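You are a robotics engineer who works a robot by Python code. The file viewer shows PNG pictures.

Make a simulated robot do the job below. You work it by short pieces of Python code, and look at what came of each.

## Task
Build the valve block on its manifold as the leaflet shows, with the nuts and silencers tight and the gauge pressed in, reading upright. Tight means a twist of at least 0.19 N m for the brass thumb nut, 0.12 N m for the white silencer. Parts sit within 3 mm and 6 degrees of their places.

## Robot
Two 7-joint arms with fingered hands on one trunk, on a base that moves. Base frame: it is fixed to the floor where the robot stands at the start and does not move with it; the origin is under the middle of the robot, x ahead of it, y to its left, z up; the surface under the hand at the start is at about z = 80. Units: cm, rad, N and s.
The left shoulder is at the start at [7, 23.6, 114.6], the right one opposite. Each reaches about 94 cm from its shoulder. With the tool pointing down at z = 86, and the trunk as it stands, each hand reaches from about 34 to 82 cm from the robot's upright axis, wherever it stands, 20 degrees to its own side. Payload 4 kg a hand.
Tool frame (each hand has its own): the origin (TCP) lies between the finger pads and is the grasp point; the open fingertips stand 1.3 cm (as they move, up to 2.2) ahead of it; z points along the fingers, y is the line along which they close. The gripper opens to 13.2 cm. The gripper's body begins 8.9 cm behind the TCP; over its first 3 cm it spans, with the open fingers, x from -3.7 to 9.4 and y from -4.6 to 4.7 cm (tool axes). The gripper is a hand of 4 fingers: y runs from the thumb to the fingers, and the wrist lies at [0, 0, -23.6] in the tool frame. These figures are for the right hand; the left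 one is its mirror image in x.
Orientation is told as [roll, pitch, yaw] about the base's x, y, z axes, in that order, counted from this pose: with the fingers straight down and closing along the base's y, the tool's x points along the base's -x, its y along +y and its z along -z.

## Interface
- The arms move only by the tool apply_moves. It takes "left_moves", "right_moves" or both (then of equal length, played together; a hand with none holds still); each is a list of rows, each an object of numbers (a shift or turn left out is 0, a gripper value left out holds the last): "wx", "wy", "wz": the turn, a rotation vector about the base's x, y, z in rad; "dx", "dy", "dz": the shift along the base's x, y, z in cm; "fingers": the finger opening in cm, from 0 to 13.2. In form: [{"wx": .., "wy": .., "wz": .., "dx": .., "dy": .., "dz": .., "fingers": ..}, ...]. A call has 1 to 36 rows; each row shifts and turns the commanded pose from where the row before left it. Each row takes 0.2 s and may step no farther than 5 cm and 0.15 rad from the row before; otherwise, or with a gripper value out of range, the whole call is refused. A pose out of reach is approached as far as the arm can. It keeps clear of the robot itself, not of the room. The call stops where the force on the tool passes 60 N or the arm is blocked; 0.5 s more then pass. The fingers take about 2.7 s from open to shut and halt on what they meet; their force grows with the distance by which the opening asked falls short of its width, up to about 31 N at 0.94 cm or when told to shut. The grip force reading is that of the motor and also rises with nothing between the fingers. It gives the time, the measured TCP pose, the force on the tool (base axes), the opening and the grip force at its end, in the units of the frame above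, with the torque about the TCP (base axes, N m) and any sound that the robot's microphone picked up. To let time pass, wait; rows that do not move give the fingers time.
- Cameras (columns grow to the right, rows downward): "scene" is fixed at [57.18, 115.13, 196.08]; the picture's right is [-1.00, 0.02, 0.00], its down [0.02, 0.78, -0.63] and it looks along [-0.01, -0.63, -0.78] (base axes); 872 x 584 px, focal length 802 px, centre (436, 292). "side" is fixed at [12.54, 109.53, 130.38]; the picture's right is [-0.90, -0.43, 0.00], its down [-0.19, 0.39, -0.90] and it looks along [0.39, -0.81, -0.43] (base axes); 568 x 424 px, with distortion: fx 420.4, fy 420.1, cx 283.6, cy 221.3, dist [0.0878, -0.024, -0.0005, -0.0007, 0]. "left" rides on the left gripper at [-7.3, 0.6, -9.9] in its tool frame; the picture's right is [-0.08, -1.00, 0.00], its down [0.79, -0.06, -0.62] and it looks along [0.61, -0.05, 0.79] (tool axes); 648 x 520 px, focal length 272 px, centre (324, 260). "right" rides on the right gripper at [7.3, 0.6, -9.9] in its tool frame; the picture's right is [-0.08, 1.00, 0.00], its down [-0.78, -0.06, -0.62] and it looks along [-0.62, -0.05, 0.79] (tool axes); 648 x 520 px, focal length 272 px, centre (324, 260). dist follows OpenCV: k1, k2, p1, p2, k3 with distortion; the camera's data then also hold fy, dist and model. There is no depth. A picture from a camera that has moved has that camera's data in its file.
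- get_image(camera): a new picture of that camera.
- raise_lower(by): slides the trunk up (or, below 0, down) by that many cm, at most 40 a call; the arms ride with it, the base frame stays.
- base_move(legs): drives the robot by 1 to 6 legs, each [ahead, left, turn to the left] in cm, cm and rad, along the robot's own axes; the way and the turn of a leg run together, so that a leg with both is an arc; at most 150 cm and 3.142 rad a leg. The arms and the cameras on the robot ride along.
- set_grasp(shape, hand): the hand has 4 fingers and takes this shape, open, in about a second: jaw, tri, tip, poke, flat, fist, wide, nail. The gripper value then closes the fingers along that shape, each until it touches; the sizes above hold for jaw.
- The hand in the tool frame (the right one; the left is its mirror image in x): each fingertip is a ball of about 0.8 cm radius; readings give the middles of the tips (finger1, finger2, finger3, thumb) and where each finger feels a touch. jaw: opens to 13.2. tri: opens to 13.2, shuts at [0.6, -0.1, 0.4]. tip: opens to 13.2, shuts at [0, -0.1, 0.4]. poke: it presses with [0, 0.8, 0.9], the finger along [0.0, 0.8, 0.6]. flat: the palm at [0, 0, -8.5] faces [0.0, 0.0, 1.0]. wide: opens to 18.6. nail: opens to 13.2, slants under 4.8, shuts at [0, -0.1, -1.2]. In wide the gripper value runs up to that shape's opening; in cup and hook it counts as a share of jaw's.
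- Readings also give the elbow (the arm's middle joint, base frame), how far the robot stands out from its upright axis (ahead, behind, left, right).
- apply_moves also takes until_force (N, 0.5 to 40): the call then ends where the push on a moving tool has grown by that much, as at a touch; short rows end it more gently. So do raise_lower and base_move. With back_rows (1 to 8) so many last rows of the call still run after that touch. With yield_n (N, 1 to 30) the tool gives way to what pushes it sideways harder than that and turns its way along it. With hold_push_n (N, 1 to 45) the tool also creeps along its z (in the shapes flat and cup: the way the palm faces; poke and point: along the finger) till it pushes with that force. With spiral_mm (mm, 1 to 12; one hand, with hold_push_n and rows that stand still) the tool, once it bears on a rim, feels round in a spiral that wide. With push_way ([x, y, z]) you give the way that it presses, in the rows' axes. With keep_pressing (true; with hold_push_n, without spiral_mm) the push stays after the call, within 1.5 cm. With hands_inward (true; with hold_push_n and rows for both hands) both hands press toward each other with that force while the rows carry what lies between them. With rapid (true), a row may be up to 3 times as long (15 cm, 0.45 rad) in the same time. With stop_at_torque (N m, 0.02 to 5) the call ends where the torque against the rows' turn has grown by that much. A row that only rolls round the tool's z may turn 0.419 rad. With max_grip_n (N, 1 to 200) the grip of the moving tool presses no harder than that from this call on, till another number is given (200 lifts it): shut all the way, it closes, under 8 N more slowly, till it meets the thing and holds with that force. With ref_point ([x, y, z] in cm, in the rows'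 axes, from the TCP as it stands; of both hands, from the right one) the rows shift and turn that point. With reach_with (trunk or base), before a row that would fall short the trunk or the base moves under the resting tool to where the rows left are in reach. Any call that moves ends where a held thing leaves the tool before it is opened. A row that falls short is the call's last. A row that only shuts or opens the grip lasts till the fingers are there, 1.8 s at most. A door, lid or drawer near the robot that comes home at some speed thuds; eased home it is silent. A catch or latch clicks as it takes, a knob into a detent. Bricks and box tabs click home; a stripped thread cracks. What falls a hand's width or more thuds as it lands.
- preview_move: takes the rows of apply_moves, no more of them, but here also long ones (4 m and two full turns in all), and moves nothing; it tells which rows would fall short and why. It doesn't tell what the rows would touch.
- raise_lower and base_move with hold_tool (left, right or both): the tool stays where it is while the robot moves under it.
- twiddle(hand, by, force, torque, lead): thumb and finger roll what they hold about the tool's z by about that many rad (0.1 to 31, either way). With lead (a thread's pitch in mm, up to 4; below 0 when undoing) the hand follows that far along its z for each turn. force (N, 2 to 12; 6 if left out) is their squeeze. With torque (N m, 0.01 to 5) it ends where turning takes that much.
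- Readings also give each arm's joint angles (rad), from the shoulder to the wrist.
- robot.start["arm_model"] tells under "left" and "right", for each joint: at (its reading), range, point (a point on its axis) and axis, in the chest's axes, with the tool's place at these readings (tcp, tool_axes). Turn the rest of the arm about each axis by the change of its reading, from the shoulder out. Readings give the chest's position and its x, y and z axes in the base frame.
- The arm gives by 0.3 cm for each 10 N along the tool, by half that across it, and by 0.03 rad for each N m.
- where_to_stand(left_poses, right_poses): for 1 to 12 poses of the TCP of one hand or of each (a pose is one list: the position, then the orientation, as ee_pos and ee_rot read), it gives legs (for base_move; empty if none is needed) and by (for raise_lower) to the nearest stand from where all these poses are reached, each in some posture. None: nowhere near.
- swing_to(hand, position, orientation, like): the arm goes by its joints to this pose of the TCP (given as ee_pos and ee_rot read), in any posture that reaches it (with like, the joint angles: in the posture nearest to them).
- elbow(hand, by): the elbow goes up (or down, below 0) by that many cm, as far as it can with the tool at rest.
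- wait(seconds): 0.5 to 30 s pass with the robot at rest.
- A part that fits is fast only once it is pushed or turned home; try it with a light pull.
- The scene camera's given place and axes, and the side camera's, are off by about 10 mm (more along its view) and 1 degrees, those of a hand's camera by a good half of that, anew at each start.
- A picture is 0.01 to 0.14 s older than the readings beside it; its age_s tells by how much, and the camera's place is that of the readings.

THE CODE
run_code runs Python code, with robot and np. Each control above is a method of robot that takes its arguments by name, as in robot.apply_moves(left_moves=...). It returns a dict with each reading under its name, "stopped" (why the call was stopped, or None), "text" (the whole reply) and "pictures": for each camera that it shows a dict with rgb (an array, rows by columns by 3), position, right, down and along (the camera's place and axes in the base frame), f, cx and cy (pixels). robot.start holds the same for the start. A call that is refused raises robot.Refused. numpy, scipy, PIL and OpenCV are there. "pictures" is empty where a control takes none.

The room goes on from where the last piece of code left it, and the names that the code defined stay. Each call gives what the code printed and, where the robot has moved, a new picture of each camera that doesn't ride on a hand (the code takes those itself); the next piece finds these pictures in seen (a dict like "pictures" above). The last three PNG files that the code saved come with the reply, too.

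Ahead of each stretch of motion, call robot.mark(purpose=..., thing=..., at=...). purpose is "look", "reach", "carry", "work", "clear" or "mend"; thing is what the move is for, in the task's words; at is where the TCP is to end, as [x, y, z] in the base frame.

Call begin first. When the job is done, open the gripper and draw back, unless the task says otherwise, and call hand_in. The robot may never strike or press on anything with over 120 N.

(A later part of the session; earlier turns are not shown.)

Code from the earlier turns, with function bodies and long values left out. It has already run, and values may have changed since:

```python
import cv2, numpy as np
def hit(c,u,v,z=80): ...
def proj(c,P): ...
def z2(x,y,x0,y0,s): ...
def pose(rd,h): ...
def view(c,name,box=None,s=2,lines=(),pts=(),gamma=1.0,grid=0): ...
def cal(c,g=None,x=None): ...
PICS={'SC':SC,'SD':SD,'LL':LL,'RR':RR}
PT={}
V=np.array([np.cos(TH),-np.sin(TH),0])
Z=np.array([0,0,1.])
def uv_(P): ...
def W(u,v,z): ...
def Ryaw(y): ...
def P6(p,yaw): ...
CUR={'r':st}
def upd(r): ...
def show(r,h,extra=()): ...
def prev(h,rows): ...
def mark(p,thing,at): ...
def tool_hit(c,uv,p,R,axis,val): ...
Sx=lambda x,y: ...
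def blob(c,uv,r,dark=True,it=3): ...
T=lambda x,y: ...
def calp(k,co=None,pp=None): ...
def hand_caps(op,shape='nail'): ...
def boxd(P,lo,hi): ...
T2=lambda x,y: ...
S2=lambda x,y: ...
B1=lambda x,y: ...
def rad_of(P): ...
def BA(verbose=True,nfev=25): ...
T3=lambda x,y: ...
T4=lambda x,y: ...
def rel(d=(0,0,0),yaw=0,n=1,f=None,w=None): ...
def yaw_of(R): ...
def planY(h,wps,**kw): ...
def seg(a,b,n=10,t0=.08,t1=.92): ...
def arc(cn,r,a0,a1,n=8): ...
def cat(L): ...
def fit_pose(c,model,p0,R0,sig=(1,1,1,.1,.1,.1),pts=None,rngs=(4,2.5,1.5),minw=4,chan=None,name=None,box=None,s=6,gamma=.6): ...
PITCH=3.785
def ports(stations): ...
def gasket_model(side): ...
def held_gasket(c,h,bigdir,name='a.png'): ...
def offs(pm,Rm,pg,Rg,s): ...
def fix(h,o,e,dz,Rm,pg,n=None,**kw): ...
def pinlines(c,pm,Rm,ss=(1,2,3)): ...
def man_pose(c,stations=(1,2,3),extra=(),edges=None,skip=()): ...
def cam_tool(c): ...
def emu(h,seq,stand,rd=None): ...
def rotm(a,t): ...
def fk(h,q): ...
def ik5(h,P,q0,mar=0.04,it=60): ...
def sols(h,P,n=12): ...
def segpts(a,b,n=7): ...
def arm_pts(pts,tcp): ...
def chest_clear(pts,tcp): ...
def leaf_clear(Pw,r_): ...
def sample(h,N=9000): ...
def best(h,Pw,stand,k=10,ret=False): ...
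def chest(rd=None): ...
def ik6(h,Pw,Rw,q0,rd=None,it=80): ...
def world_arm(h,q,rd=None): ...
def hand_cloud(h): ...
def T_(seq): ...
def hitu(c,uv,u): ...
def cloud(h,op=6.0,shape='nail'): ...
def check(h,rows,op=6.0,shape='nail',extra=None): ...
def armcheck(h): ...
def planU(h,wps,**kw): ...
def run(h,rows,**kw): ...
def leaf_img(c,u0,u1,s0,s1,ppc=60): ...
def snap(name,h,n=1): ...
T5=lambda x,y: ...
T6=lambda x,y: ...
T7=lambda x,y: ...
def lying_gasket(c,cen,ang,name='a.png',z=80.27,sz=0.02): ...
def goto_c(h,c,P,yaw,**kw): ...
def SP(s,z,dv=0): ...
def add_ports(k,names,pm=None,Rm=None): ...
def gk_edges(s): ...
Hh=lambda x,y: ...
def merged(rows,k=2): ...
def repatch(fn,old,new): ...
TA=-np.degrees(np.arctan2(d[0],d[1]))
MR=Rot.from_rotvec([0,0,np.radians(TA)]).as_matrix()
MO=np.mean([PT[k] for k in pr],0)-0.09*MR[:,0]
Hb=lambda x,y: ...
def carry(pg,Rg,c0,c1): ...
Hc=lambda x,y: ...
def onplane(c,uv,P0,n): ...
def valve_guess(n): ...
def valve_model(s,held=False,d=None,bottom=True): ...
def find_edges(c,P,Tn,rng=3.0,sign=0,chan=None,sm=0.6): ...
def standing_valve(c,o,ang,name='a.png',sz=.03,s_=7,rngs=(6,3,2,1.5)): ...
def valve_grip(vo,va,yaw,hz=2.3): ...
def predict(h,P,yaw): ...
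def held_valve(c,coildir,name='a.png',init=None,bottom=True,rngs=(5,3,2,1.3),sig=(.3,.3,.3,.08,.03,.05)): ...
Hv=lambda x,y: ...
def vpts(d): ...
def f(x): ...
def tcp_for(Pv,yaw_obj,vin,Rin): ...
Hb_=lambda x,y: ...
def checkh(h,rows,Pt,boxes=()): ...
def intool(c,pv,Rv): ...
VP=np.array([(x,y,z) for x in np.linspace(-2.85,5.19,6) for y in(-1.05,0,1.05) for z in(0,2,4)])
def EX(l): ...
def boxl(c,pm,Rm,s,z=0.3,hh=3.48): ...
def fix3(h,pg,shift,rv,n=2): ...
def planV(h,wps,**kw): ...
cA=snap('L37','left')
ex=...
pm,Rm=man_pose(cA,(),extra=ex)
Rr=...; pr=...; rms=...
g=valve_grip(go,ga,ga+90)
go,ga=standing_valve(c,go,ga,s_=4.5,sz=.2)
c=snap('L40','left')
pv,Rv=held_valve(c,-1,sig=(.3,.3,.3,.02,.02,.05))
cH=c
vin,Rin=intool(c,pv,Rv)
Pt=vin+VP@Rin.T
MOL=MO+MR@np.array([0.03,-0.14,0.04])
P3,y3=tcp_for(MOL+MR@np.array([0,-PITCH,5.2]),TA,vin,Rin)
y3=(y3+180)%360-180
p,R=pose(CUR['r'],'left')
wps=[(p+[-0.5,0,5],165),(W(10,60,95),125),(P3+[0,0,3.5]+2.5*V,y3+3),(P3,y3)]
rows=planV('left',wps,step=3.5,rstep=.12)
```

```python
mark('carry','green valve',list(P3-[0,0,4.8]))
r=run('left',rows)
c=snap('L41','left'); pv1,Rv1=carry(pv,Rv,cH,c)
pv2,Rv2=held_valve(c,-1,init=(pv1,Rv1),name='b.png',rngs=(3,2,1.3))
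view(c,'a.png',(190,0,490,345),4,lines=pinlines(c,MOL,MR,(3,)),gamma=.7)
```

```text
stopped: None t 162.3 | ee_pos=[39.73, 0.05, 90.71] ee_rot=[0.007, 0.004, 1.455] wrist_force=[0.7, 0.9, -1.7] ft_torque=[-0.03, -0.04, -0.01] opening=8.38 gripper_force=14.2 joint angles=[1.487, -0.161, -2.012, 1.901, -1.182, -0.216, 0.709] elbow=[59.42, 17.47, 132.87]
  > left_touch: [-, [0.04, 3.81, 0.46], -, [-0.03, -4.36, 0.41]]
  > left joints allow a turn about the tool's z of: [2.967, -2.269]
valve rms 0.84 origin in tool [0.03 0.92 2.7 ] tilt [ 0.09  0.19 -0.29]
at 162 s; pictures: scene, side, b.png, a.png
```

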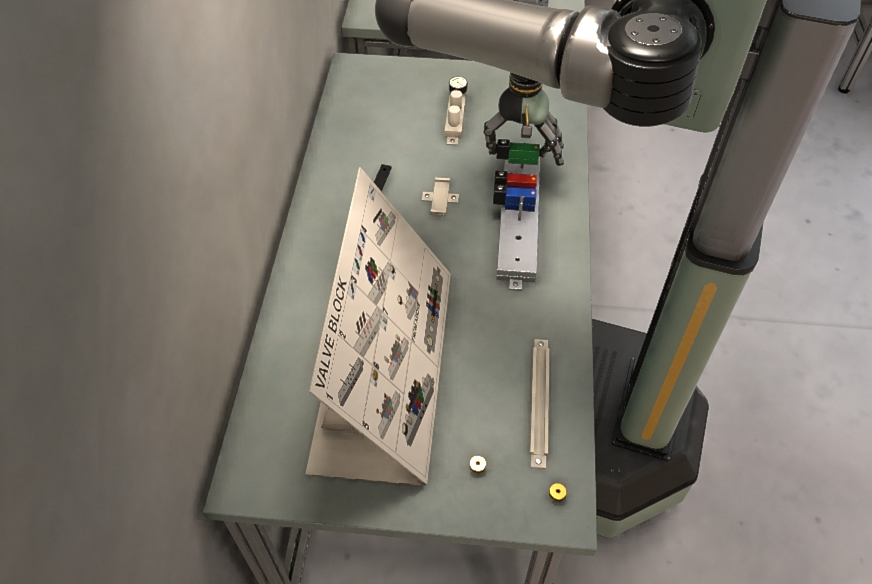

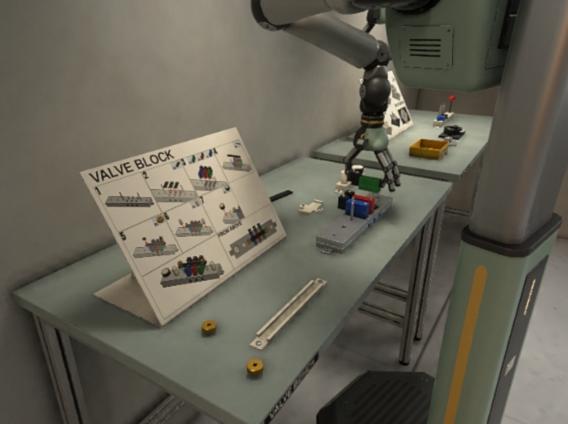

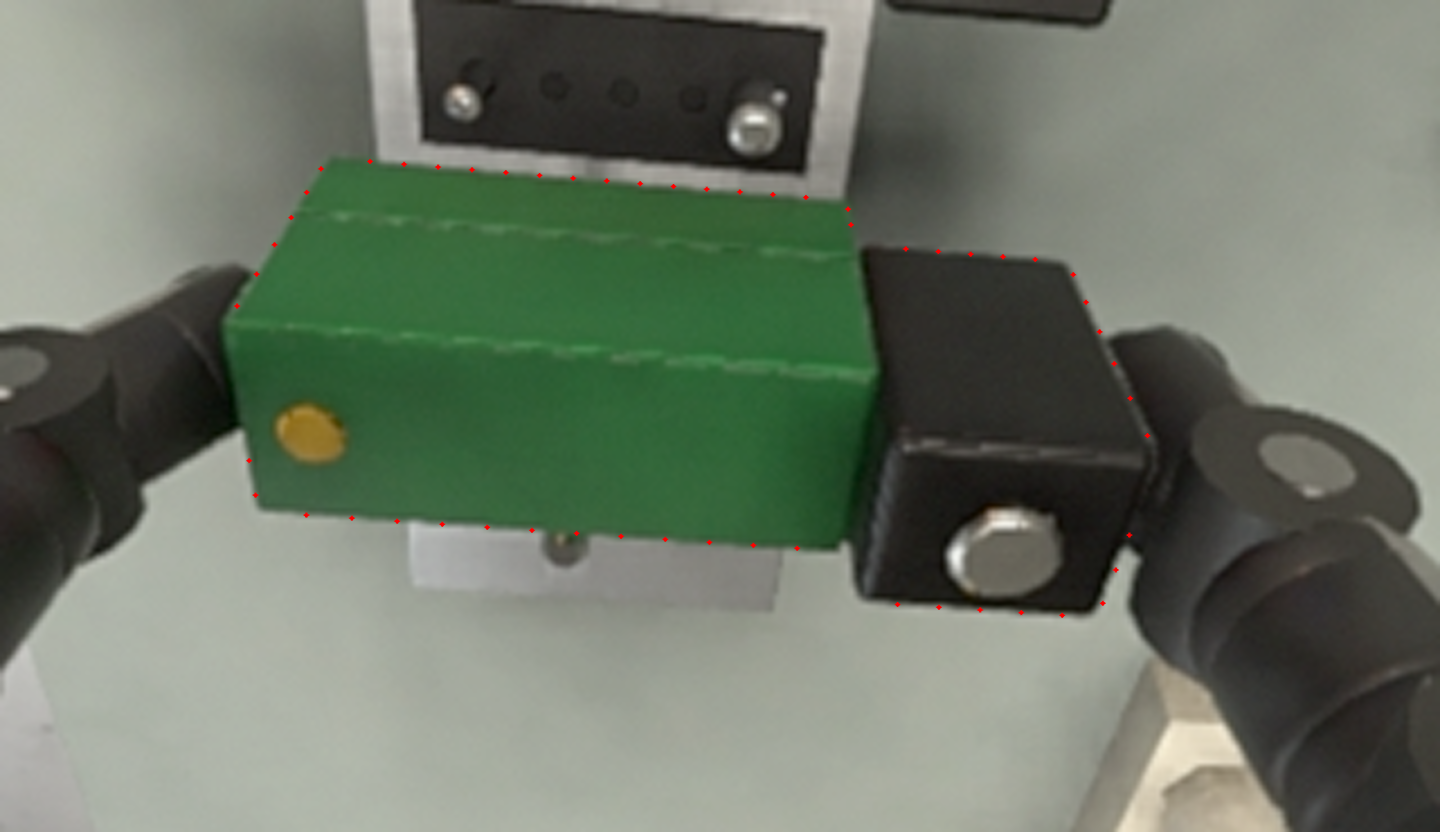

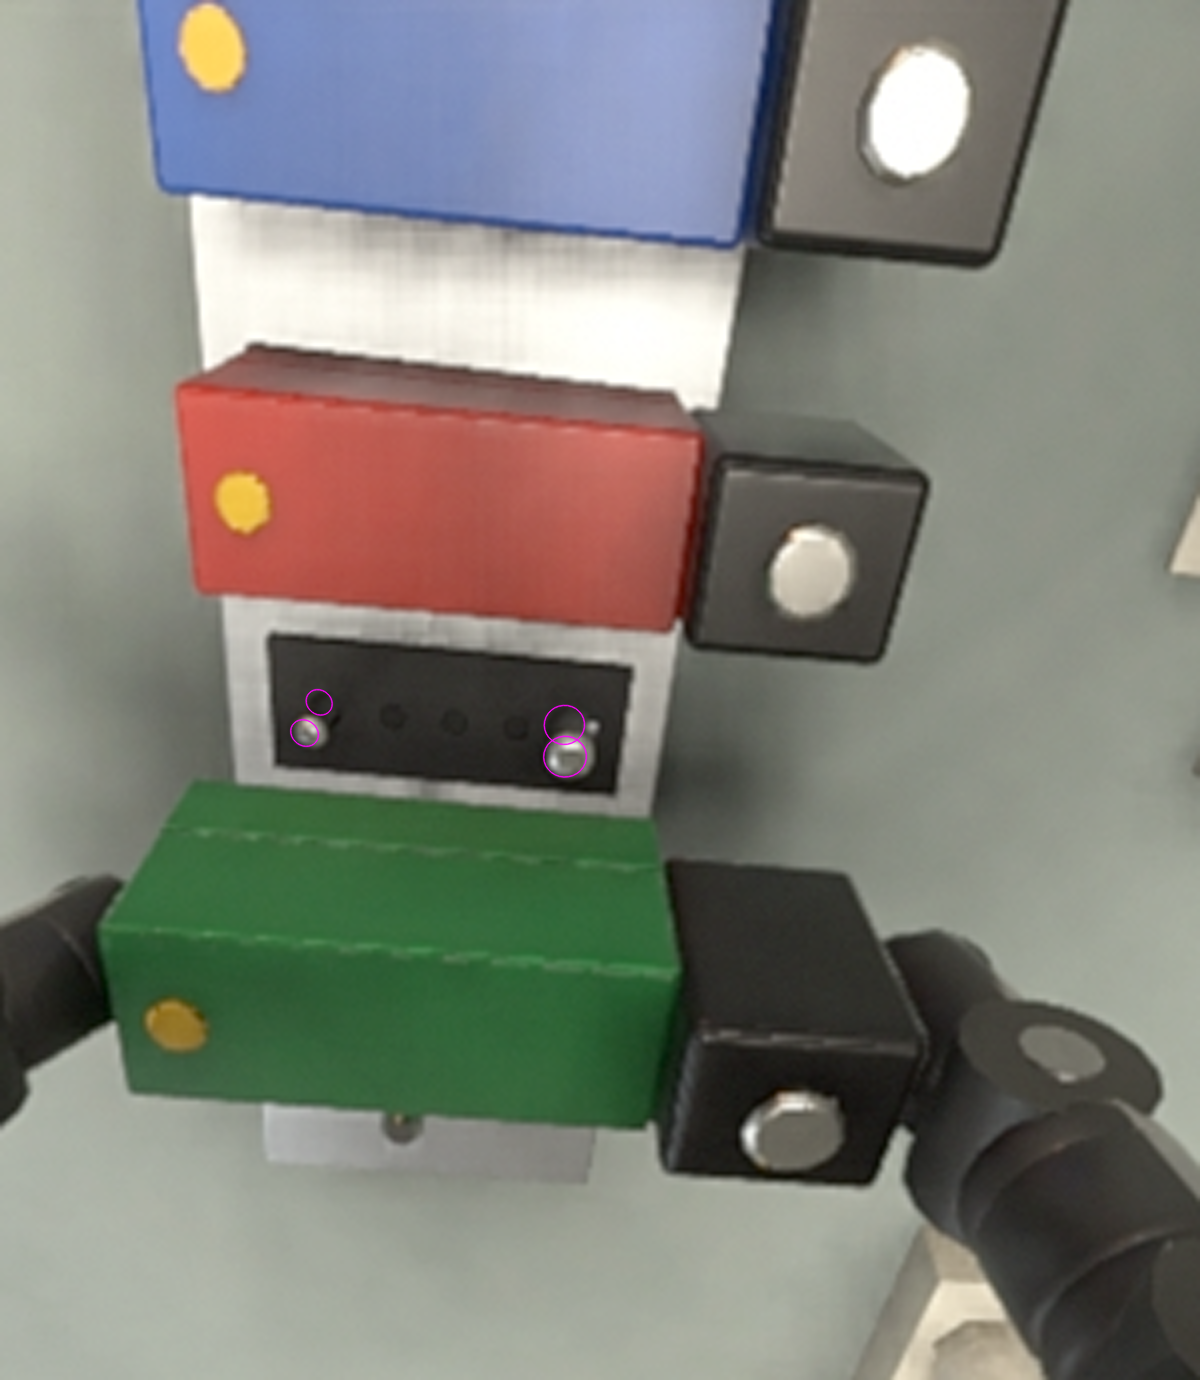

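```python
ex=EX([((0,-7.18,6.5),(401,1132)),((2,-PITCH,1.4),(568,760)),((-2,-PITCH,1.4),(308,733)),((0.09,-PITCH,0.3),(454,722)),((-2.2,0,3.88),(243,502)),((-2.2,PITCH,3.88),(213,48))])
pm,Rm=man_pose(c,(),extra=ex)
for P,px in ex: print(P,proj(c,pm+Rm@P)-px)
pv,Rv=pv2,Rv2; c0=c
o,e=offs(pm,Rm,pv,Rv,3)
REF=[(Rm.T@(hit(c,*Hb_(*px),pm[2]+z)-pm)) for px,z in (((243,502),3.88),((812,571),4.8),((213,48),3.88),((917,113),4.8))]; print(REF)
view(c,'a.png',(190,0,490,345),4,lines=boxl(c,pm,Rm,1)+boxl(c,pm,Rm,2)+boxl(c,pm,Rm,3)[:1],gamma=.7)
```

```text
manifold fit 6 rms 2.02 shift [ 0.13 -0.17 -0.06] rot deg [ 0.04  0.15 -0.22]
[ 0.   -7.18  6.5 ] [-0.14  0.5 ]
[ 2.   -3.79  1.4 ] [ 0.43 -0.27]
[-2.   -3.79  1.4 ] [0.41 0.39]
[ 0.09 -3.79  0.3 ] [-0.64 -0.37]
[-2.2   0.    3.88] [-0.15 -1.27]
[-2.2   3.79  3.88] [0.06 0.18]
offset v,u,z [ 0.05 -0.27  4.92] rot deg (v,u,z) [-0.05  0.36  0.37]
[array([-2.2 , -0.05,  3.87]), array([4.18, 0.05, 4.81]), array([-2.2 ,  3.79,  3.87]), array([4.16, 3.88, 4.81])]
at 162 s; pictures: a.png
```

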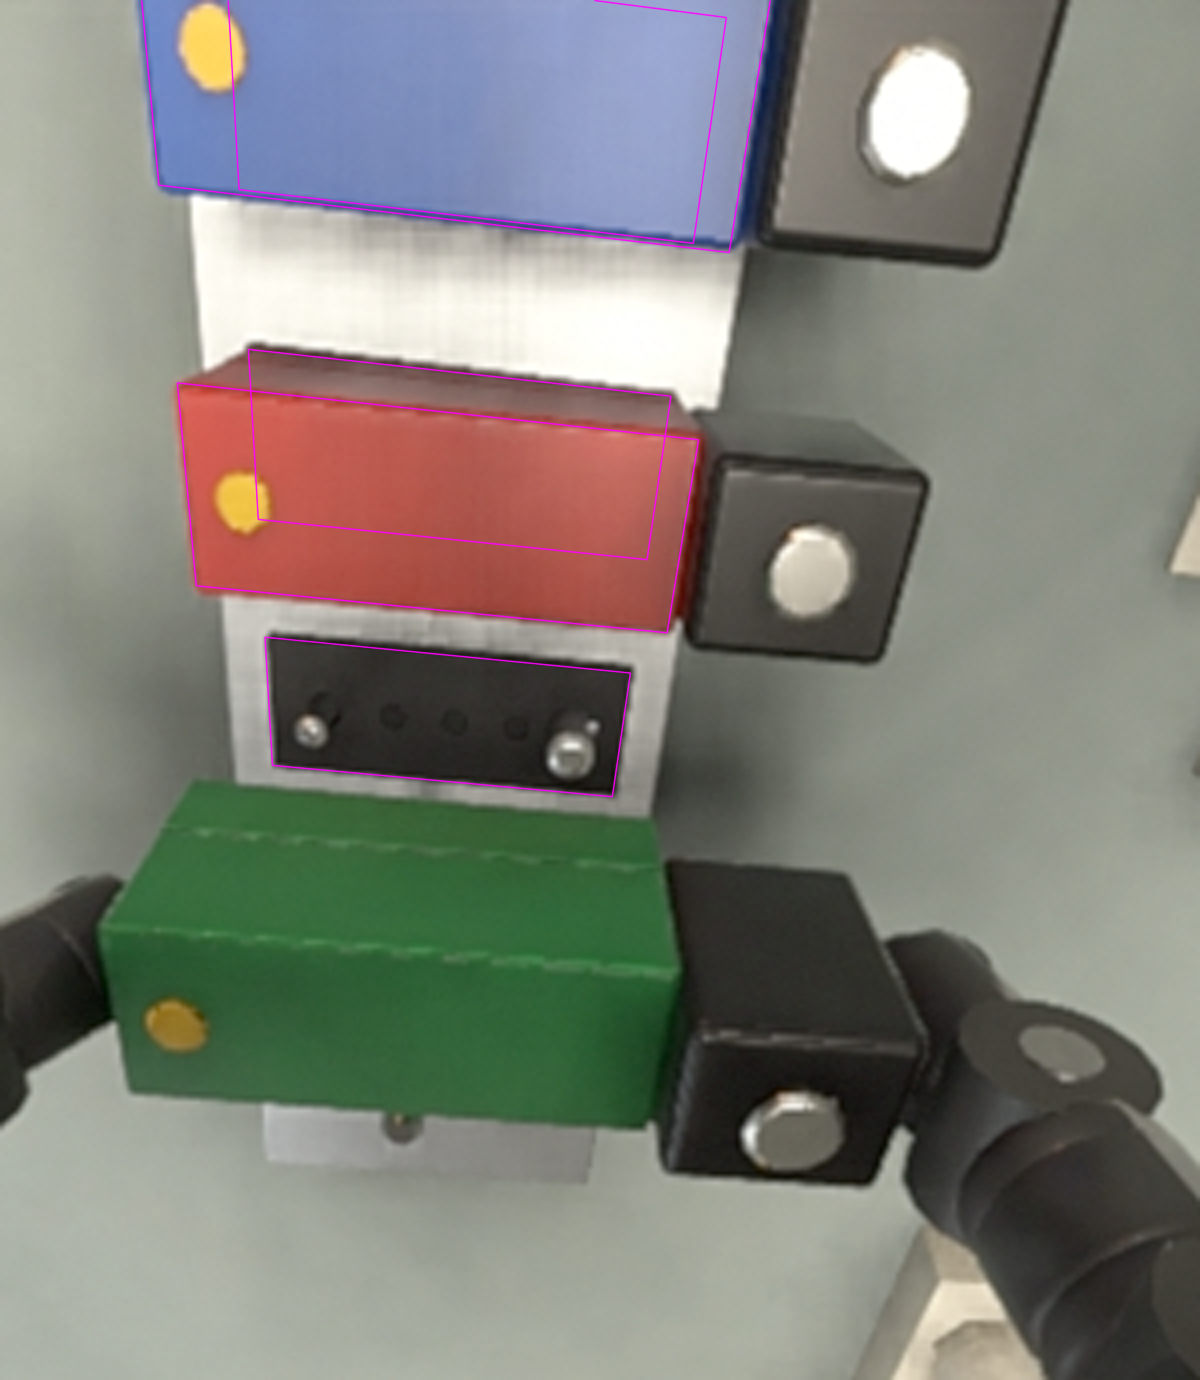

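```python
rows=fix('left',o-[0.03,0.04,0],e,-3.05,Rm,pv,step=1.2)
r=run('left',rows)
c=snap('L42','left'); pv1,Rv1=carry(pv,Rv,c0,c)
view(c,'a.png',(190,0,490,345),4,lines=boxl(c,pm,Rm,2)[1:]+boxl(c,pm,Rm,3)[:1],gamma=.7)
```

```text
stopped: None t 163.6 | ee_pos=[39.74, 0.53, 87.59] ee_rot=[0.008, 0.003, 1.444] wrist_force=[0.7, 0.6, -0.9] ft_torque=[0.02, 0.0, -0.01] opening=8.38 gripper_force=14.2 joint angles=[1.433, -0.164, -2.068, 1.852, -1.141, -0.258, 0.653] elbow=[59.16, 17.46, 130.76]
  > left_touch: [-, [-0.03, 3.79, 0.46], -, [-0.07, -4.39, 0.4]]
  > left joints allow a turn about the tool's z of: [3.84, -2.443]
at 164 s; pictures: scene, side, a.png
```

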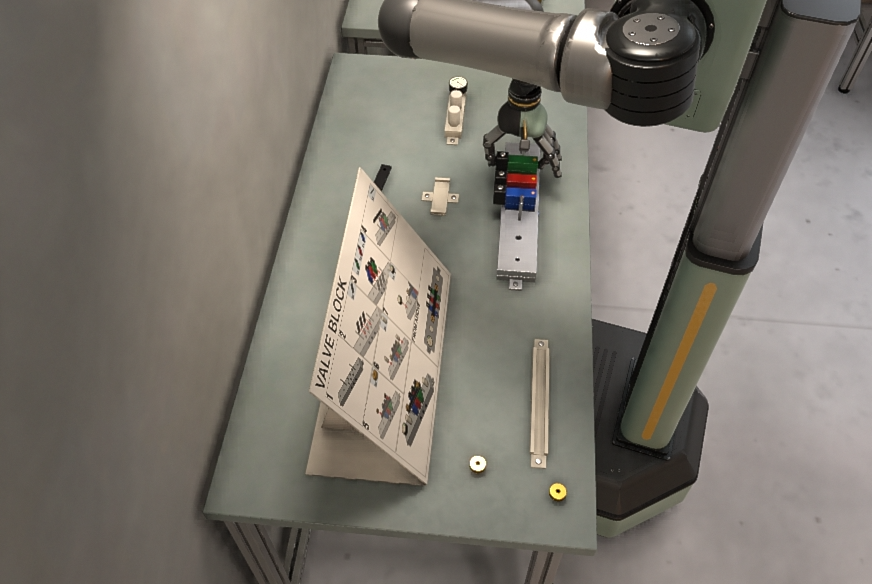

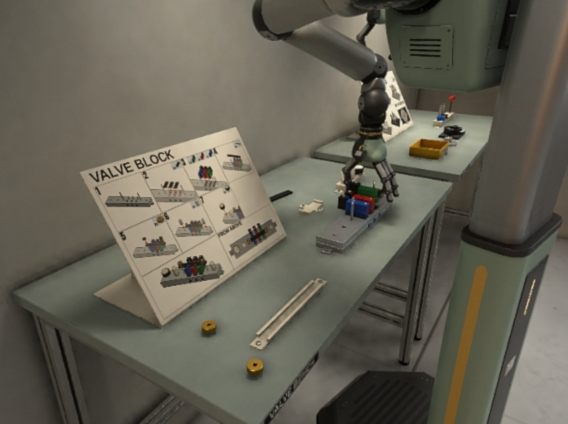

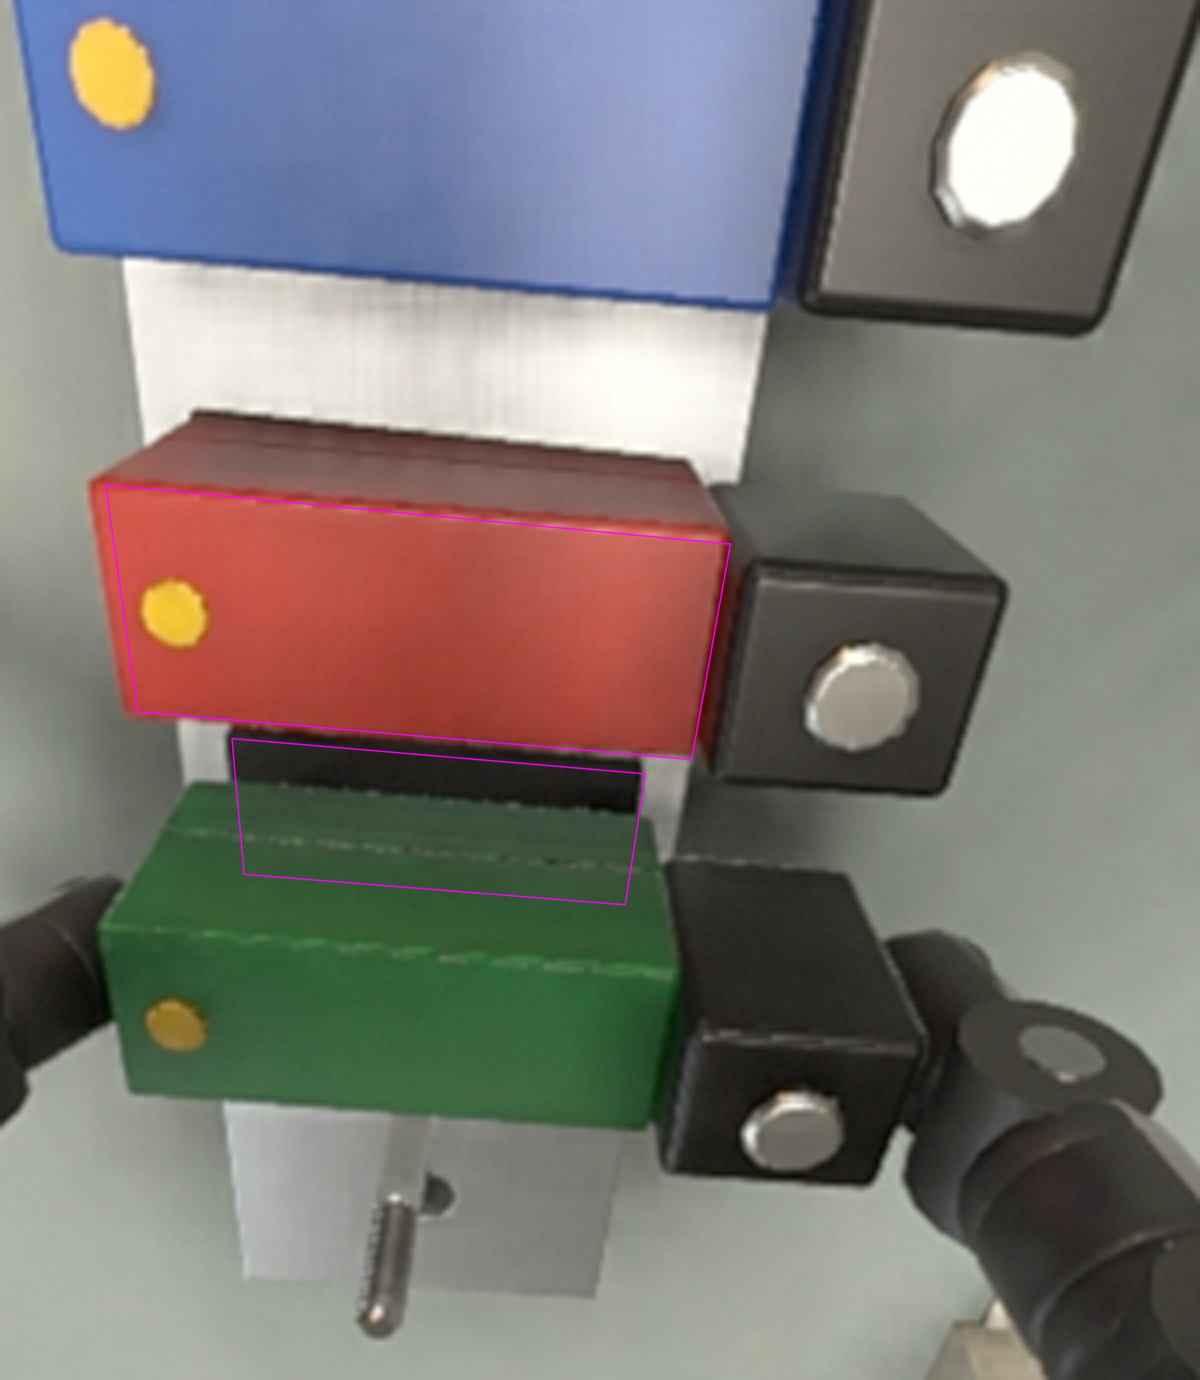

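```python
ex=EX([((0,-7.18,6.5),(379,1323)),(REF[0],(174,613)),(REF[1],(864,699)),(REF[2],(112,73)),(REF[3],(1009,146))])
pm,Rm=man_pose(c,(),extra=ex)
for P,px in ex: print(P,proj(c,pm+Rm@P)-px)
o,e=offs(pm,Rm,pv1,Rv1,3)
```

```text
manifold fit 5 rms 1.26 shift [ 0.04 -0.05  0.02] rot deg [ 0.61  0.04 -0.1 ]
[ 0.   -7.18  6.5 ] [-0.19  0.18]
[-2.2  -0.05  3.87] [0.56 0.01]
[4.18 0.05 4.81] [-0.21 -0.73]
[-2.2   3.79  3.87] [-0.07  0.07]
[4.16 3.88 4.81] [0.12 0.03]
offset v,u,z [0.02 0.09 2.04] rot deg (v,u,z) [-0.52  0.55 -0.26]
at 164 s; pictures: none, as the robot has not moved
```

```python
d=Rm@np.array([0.0,-0.04,0])
rows=rel(d+[0,0,-0.3])+rel((0,0,-1.8),n=8)
r=run('left',rows,until_force=5)
c=snap('L43','left')
view(c,'a.png',(190,0,490,345),4,gamma=.7)
```

```text
stopped: stopped in row 9 (left hand): the force on the tool changed by as much as was asked; the commanded pose now lies on the row's line, as far along as the tool got t 165.8 | ee_pos=[39.77, 0.48, 86.23] ee_rot=[0.008, 0.003, 1.444] wrist_force=[0.5, -2.0, -0.5] ft_torque=[-0.04, -0.04, 0.05] opening=8.38 gripper_force=13.9 joint angles=[1.403, -0.168, -2.094, 1.82, -1.121, -0.278, 0.628] elbow=[58.93, 17.45, 129.77]
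  > left_touch: [-, [-0.03, 3.86, 0.51], -, [0.03, -4.3, 0.41]]
  > left joints allow a turn about the tool's z of: [3.84, -2.443]
  > stopped in row 9 (left hand): the force on the tool changed by as much as was asked; the commanded pose now lies on the row's line, as far along as the tool got
at 166 s; pictures: scene, side, a.png
```

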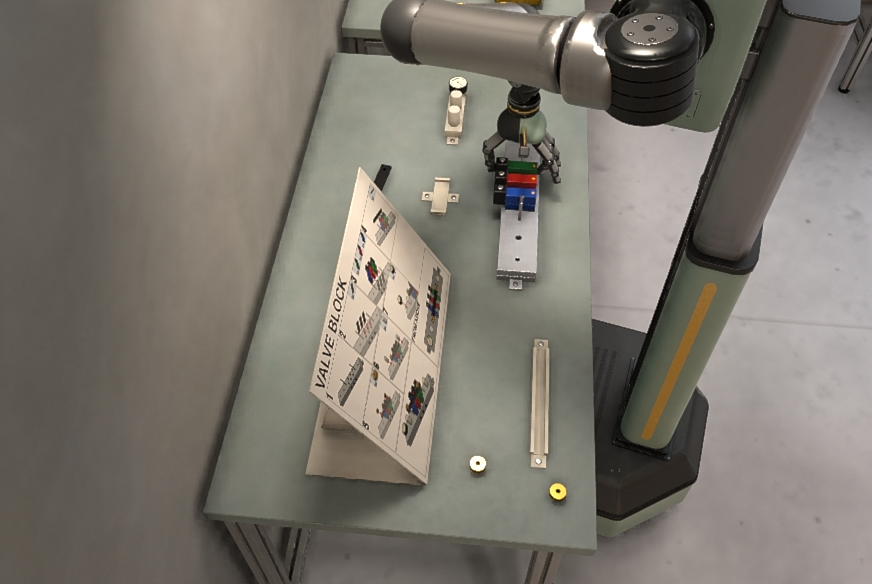

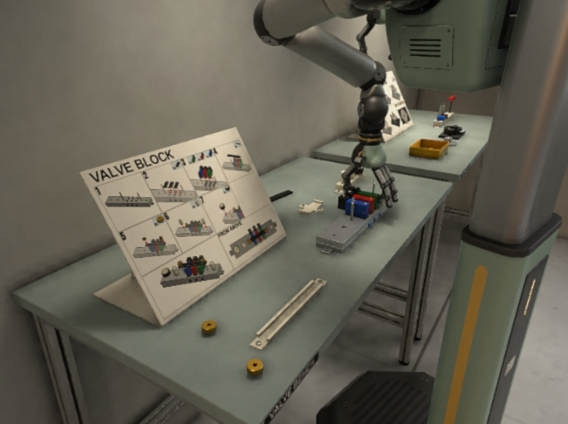

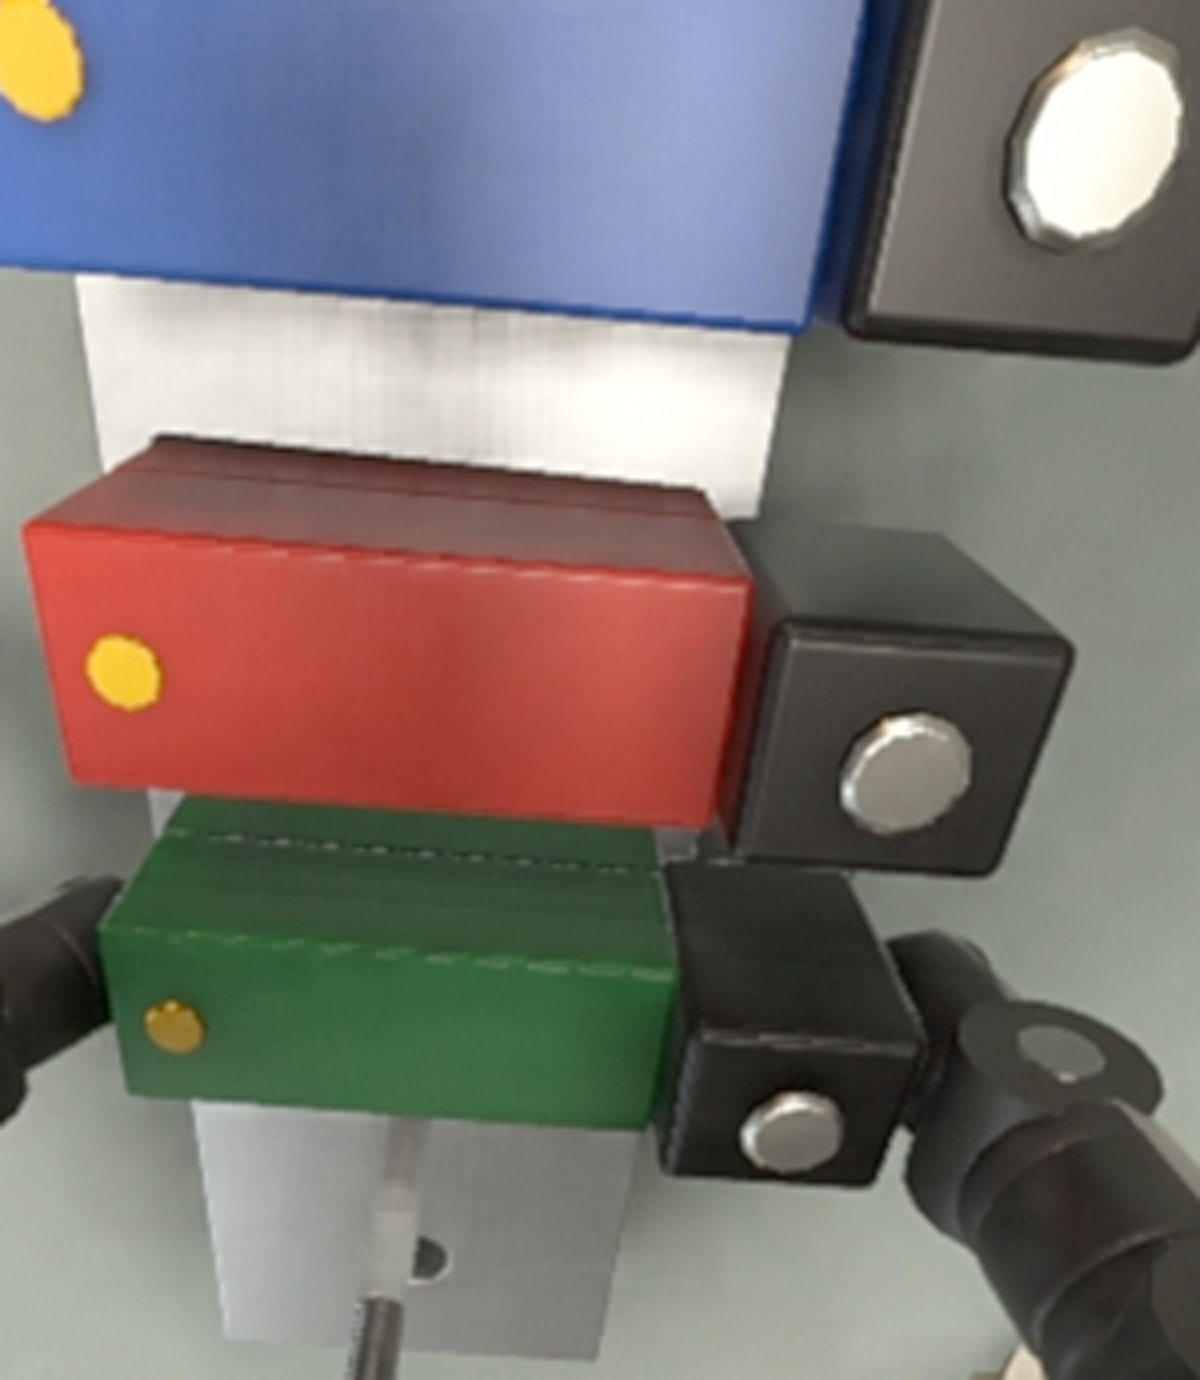

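```python
print(list(PICS.keys()))
for k,v in PICS.items():
    if 'rd0' in v:
        h=v['g']; print(k,np.round(v['rd'][h+'_ee_pos'],1),round(v['rd0'][h+'_opening'],2), v['rd0'].get(h+'_fingertips',[0,0,0,0])[1])
c38=cal(PICS['L38'])
view(c38,'a.png',(270,0,380,60),12,gamma=.8)
```

```text
['SC', 'SD', 'LL', 'RR', 'R1', 'R2', 'SCb', 'L1', 'R3', 'R4', 'R5', 'R6', 'R7', 'R8', 'R9', 'R10', 'R11', 'L2', 'R12', 'L3', 'L4', 'L5', 'L6', 'L7', 'L8', 'L9', 'L10', 'L11', 'L12', 'L13', 'L14', 'L15', 'L16', 'L17', 'L18', 'L19', 'L20', 'L21', 'L22', 'L23', 'L24', 'L25', 'L26', 'L27', 'L28', 'L29', 'L30', 'L31', 'L32', 'L33', 'L34', 'L35', 'L36', 'L37', 'L38', 'L39', 'L40', 'L41', 'L42', 'L43']
LL [ 33.2  45.1 112.7] 13.19 [-0.02, 7.34, 0.53]
RR [ 56.8  -0.3 113.1] 13.19 [-0.03, 7.44, 0.51]
R1 [38.2  5.7 96.1] 3.3 [0.06, 2.47, -1.11]
R2 [31.5 10.5 86. ] 6.96 [-0.02, 4.32, 0.45]
L1 [ 33.2  45.1 112.7] 13.19 [-0.02, 7.34, 0.53]
R3 [31.5 18.8 81.7] 5.5 [-0.01, 3.55, -0.55]
R4 [31.3 19.  81. ] 5.14 [-0.03, 3.4, -0.82]
R5 [31.4 19.  80.1] 5.21 [-0.03, 3.4, -0.82]
R6 [31.4 18.9 80.1] 5.12 [-0.03, 3.33, -0.81]
R7 [31.5 19.  83.5] 5.14 [-0.03, 3.33, -0.81]
R8 [39.7  8.2 90.9] 5.15 [-0.03, 3.33, -0.81]
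R9 [39.8  8.4 85.2] 5.15 [-0.03, 3.33, -0.81]
R10 [39.6  8.3 83.2] 5.14 [-0.03, 3.33, -0.81]
R11 [39.6  8.3 88.8] 6.61 [-0.06, 4.1, 0.08]
L2 [ 63.1  48.1 135.6] 13.19 [-0.02, 7.34, 0.53]
R12 [ 47.7 -30.4 119.9] 6.59 [-0.06, 4.1, 0.08]
L3 [49.5 51.2 87.2] 5.22 [-0.04, 3.35, -0.71]
L4 [50.1 51.1 80.9] 5.22 [-0.04, 3.35, -0.71]
L5 [50.1 51.2 80.1] 5.2 [0.02, 3.39, -0.76]
L6 [50.1 51.2 80.1] 5.22 [-0.02, 3.31, -0.73]
L7 [50.2 51.2 83.5] 5.14 [0.02, 3.18, -0.77]
L8 [38.7  0.6 90.4] 5.08 [0.02, 3.18, -0.77]
L9 [38.9  0.5 85.8] 5.08 [0.02, 3.18, -0.77]
L10 [38.9  0.4 84.1] 5.07 [0.02, 3.18, -0.77]
L11 [38.9  0.3 83.4] 5.09 [-0.1, 3.28, -0.91]
L12 [38.7  0.6 88.8] 6.6 [0.02, 4.05, 0.09]
L13 [84.5 45.8 97. ] 5.34 [0.0, 3.43, -0.73]
L14 [86.  45.  81.4] 5.34 [0.0, 3.43, -0.73]
L15 [85.9 45.3 80.1] 5.28 [-0.01, 3.45, -0.68]
L16 [85.6 45.6 83.6] 5.1 [0.08, 3.19, -0.92]
L17 [39.   4.3 90.7] 5.14 [-0.02, 3.18, -0.79]
L18 [39.4  3.9 85.7] 5.14 [-0.02, 3.18, -0.79]
L19 [39.   3.9 84.7] 5.12 [-0.05, 3.34, -0.82]
L20 [39.3  4.  84.7] 5.1 [-0.05, 3.34, -0.82]
L21 [39.2  4.1 84.5] 5.1 [-0.05, 3.34, -0.82]
L22 [39.1  4.  83.2] 5.05 [-0.01, 3.22, -0.82]
L23 [39.2  3.9 92.7] 6.56 [0.06, 4.09, 0.13]
L24 [79.8 19.6 91. ] 10.07 [0.0, 5.75, 0.51]
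L25 [79.9 19.5 82.7] 10.07 [0.0, 5.75, 0.51]
L26 [80.  19.6 87.9] 7.39 [0.03, 4.44, 0.49]
L27 [41.2  7.6 90.7] 8.21 [-0.02, 4.32, 0.46]
L28 [41.3  7.8 87.5] 8.21 [-0.02, 4.32, 0.46]
L29 [41.2  7.9 86.2] 8.19 [-0.02, 4.32, 0.46]
L30 [85.  57.1 91.5] 9.92 [-0.02, 5.78, 0.57]
L31 [85.7 56.8 82.8] 9.92 [-0.02, 5.78, 0.57]
L32 [85.7 56.8 82.8] 7.32 [0.02, 4.3, 0.44]
L33 [40.6  4.  91.1] 8.38 [0.02, 4.3, 0.44]
L34 [40.6  4.4 87.7] 8.38 [0.02, 4.3, 0.44]
L35 [40.9  4.4 87.3] 8.38 [0.02, 4.3, 0.44]
L36 [40.9  4.1 86.4] 8.37 [0.02, 4.3, 0.44]
L37 [41.2  4.2 93.1] 10.06 [-0.04, 5.85, 0.51]
L38 [79.   6.3 90.8] 10.06 [-0.04, 5.85, 0.51]
L39 [79.2  6.1 82.8] 10.06 [-0.04, 5.85, 0.51]
L40 [79.2  6.1 82.8] 7.45 [-0.02, 4.37, 0.54]
L41 [39.8  0.1 90.5] 8.38 [0.07, 4.32, 0.51]
L42 [39.8  0.5 87.7] 8.38 [0.07, 4.32, 0.51]
L43 [39.6  0.5 86.3] 8.38 [0.07, 4.32, 0.51]
at 166 s; pictures: a.png
```

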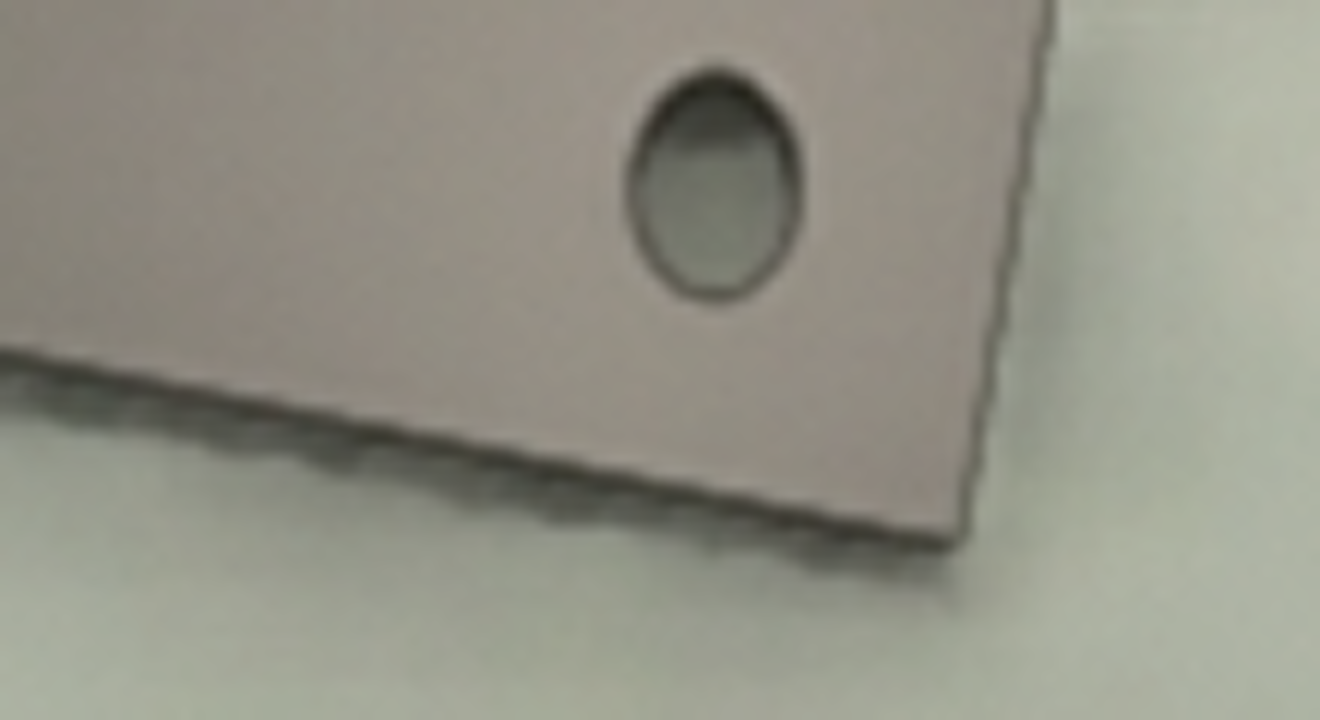

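```python
Zb=lambda x,y:z2(x,y,270,0,12)
for z in (80.5,80.8):
    pc=hit(c38,*Zb(960,546),z); pe=hit(c38,*Zb(1052,5),z); pl=hit(c38,122,0.5,z); ph=hit(c38,*Zb(716,186),z)
    e1=(pc-pl)/np.linalg.norm(pc-pl); n1=np.cross(Z,e1); print(z,'corner',pc,'dir',np.degrees(np.arctan2(e1[1],e1[0])),'hole',ph,'from edge',(ph-pc)@n1,'from end',(ph-pc)@e1,'end pt',(pe-pc)@n1,(pe-pc)@e1)
    print(' hole dia',np.linalg.norm(hit(c38,*Zb(628,186),z)-hit(c38,*Zb(803,186),z)))
print({k:v for k,v in PT.items() if 'bar' in k})
for k in ('L24','L25','L26','L30','L37','L41','L23','R12'):
    cc=cal(PICS[k]); print(k,proj(cc,np.array([[66.2,-5.5,80.5],[70.35,8.25,80.5]])))
cc=cal(PICS['L24']); view(cc,'a.png',s=2,gamma=.8)
cc=cal(PICS['L30']); view(cc,'b.png',(310,415,400,475),12,gamma=.6)
```

```text
80.5 corner [72.08  9.39 80.5 ] dir 73.45013928248662 hole [70.62  8.38 80.5 ] from edge 1.1067835790144016 from end -1.3813285352348816 end pt 1.933285784867361 0.015052835289107024
 hole dia 0.807068816855756
80.8 corner [72.08  9.37 80.8 ] dir 73.45013928248655 hole [70.65  8.37 80.8 ] from edge 1.0903133558238396 from end -1.3607727647064924 end pt 1.9045162503606656 0.014828831643255028
 hole dia 0.7950586969047574
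{'barhole1': array([66.34, -5.43, 80.77])}
L24 [[377.08 369.42]
 [329.45 304.38]]
L25 [[392.34 439.65]
 [332.85 379.07]]
L26 [[384.51 391.7 ]
 [332.38 327.96]]
L30 [[335.47 460.12]
 [333.94 434.29]]
L37 [[-94.33  13.2 ]
 [  7.5  214.19]]
L41 [[638.08 227.7 ]
 [899.15  -4.2 ]]
L23 [[-131.64   22.24]
 [ -17.08  221.73]]
R12 [[258.31 247.58]
 [259.75 293.54]]
at 166 s; pictures: a.png, b.png
```

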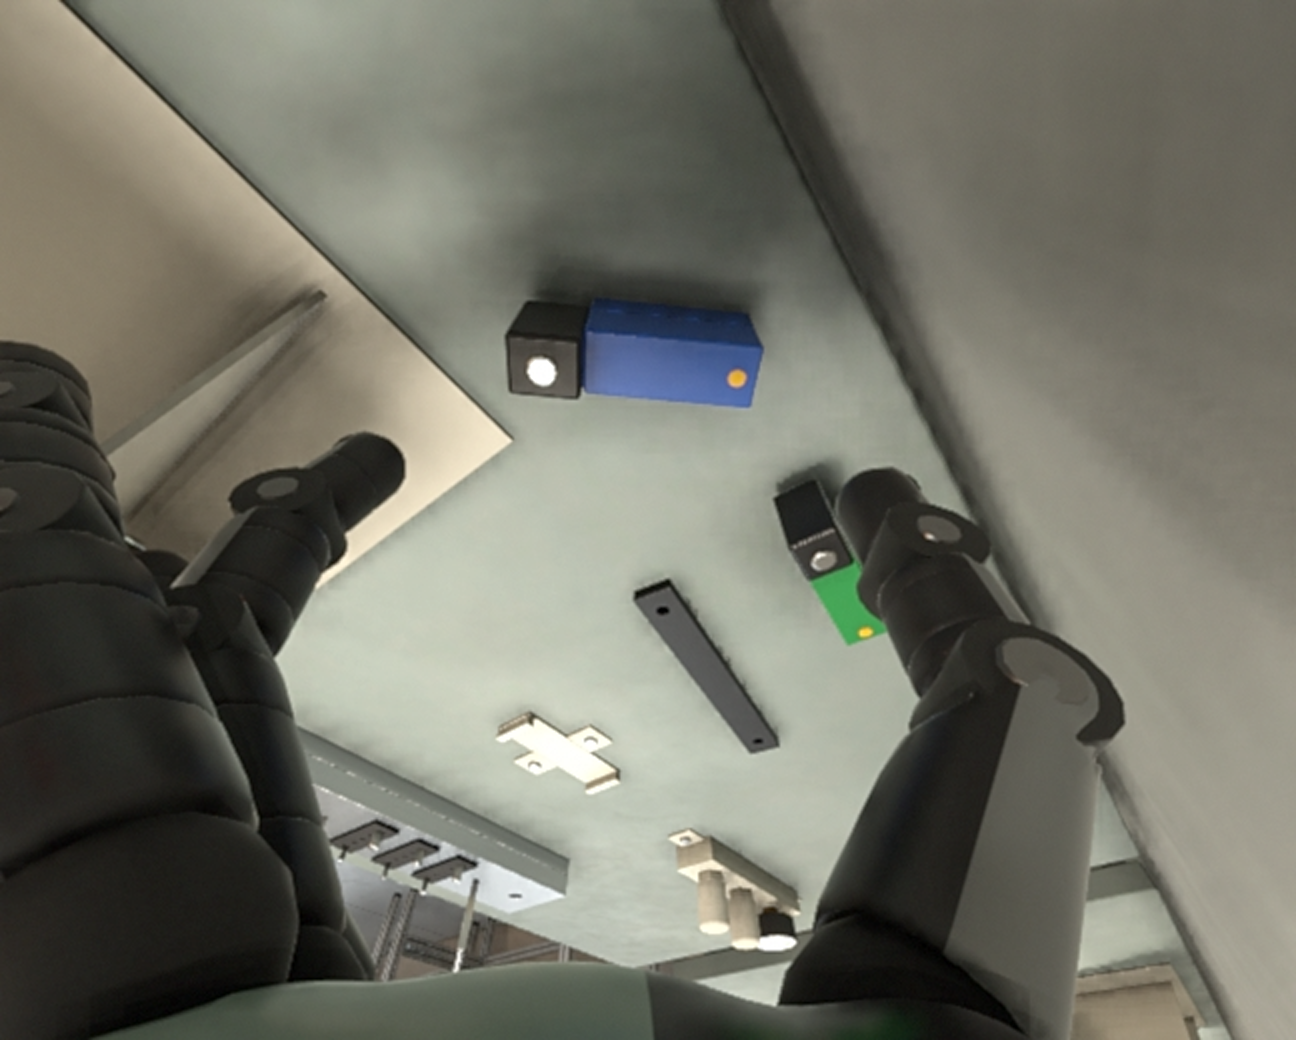

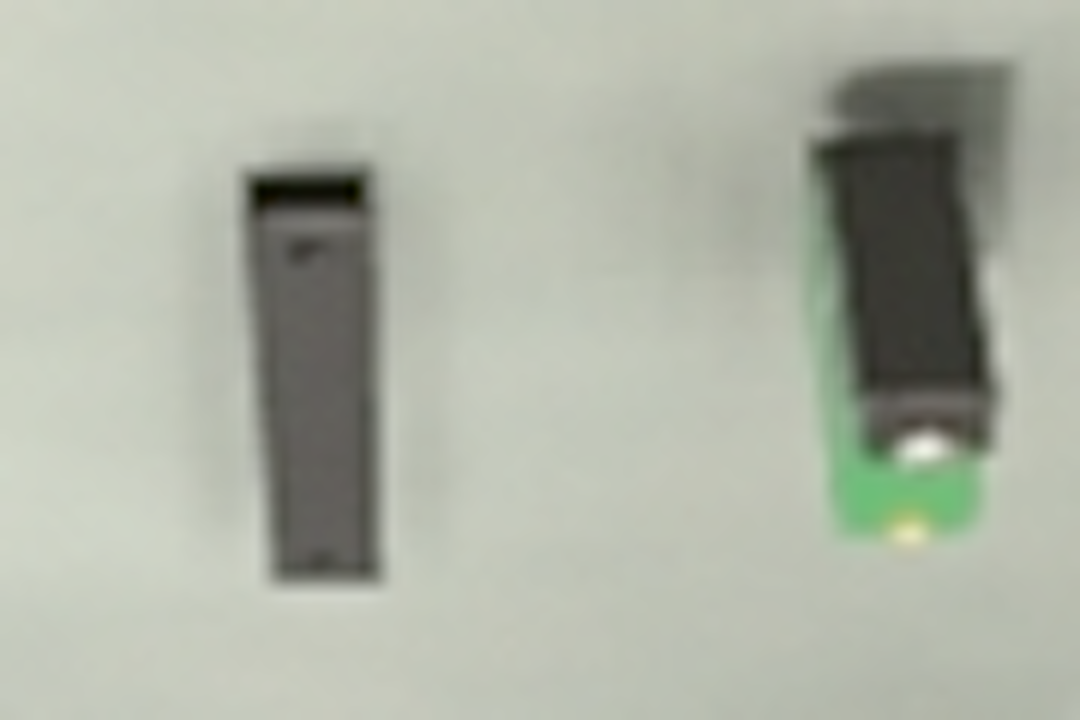

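```python
p,R=pose(CUR['r'],'left')
BC=np.array([68.55,1.47,80.]); BA_=73.45
mark('clear','green valve',list(p+[0,0,7]))
try:
    r=robot.set_grasp(shape='jaw',hand='left'); upd(r); show(r,'left')
except robot.Refused as ex_: print('refused',ex_)
print(CUR['r']['left_fingertips'])
p,R=pose(CUR['r'],'left')
wps=[(p+[0.2,0,6.5],82),(W(8,55,93),77),(BC+[0,0,7.5],BA_)]
rows=planV('left',wps,f=4.4,fspan=(.3,1),step=3.5); check('left',rows,13.2,'jaw',extra=[((4.1,35.6,80),(13.9,43.8,87.8))]); t=prev('left',rows)
```

```text
stopped: None t 166.7 | ee_pos=[39.79, 0.5, 86.19] ee_rot=[0.008, 0.003, 1.444] wrist_force=[0.2, 0.7, 0.3] ft_torque=[-0.02, 0.0, 0.02] opening=13.03 gripper_force=0.1 joint angles=[1.403, -0.168, -2.094, 1.817, -1.121, -0.278, 0.627] elbow=[58.93, 17.45, 129.77]
[[-2.31, 7.4, 0.51], [-0.02, 6.9, 0.57], [2.35, 7.39, 0.57], [0.03, -7.27, 0.42]]
clear {'leaf': (9.6, 11), 'wall': (9.5, 13), 'stud': (3.1, 5), 'man': (3.6, 1), 'extra': (2.1, 1)}
13 rows: every row is in reach
left fingertips at the last pose, as now bent (base frame): [[62.0, 5.7, 86.9], [61.9, 3.4, 86.8], [60.8, 1.3, 86.9], [75.5, -0.6, 87.1]]
at 167 s; pictures: scene, side
```

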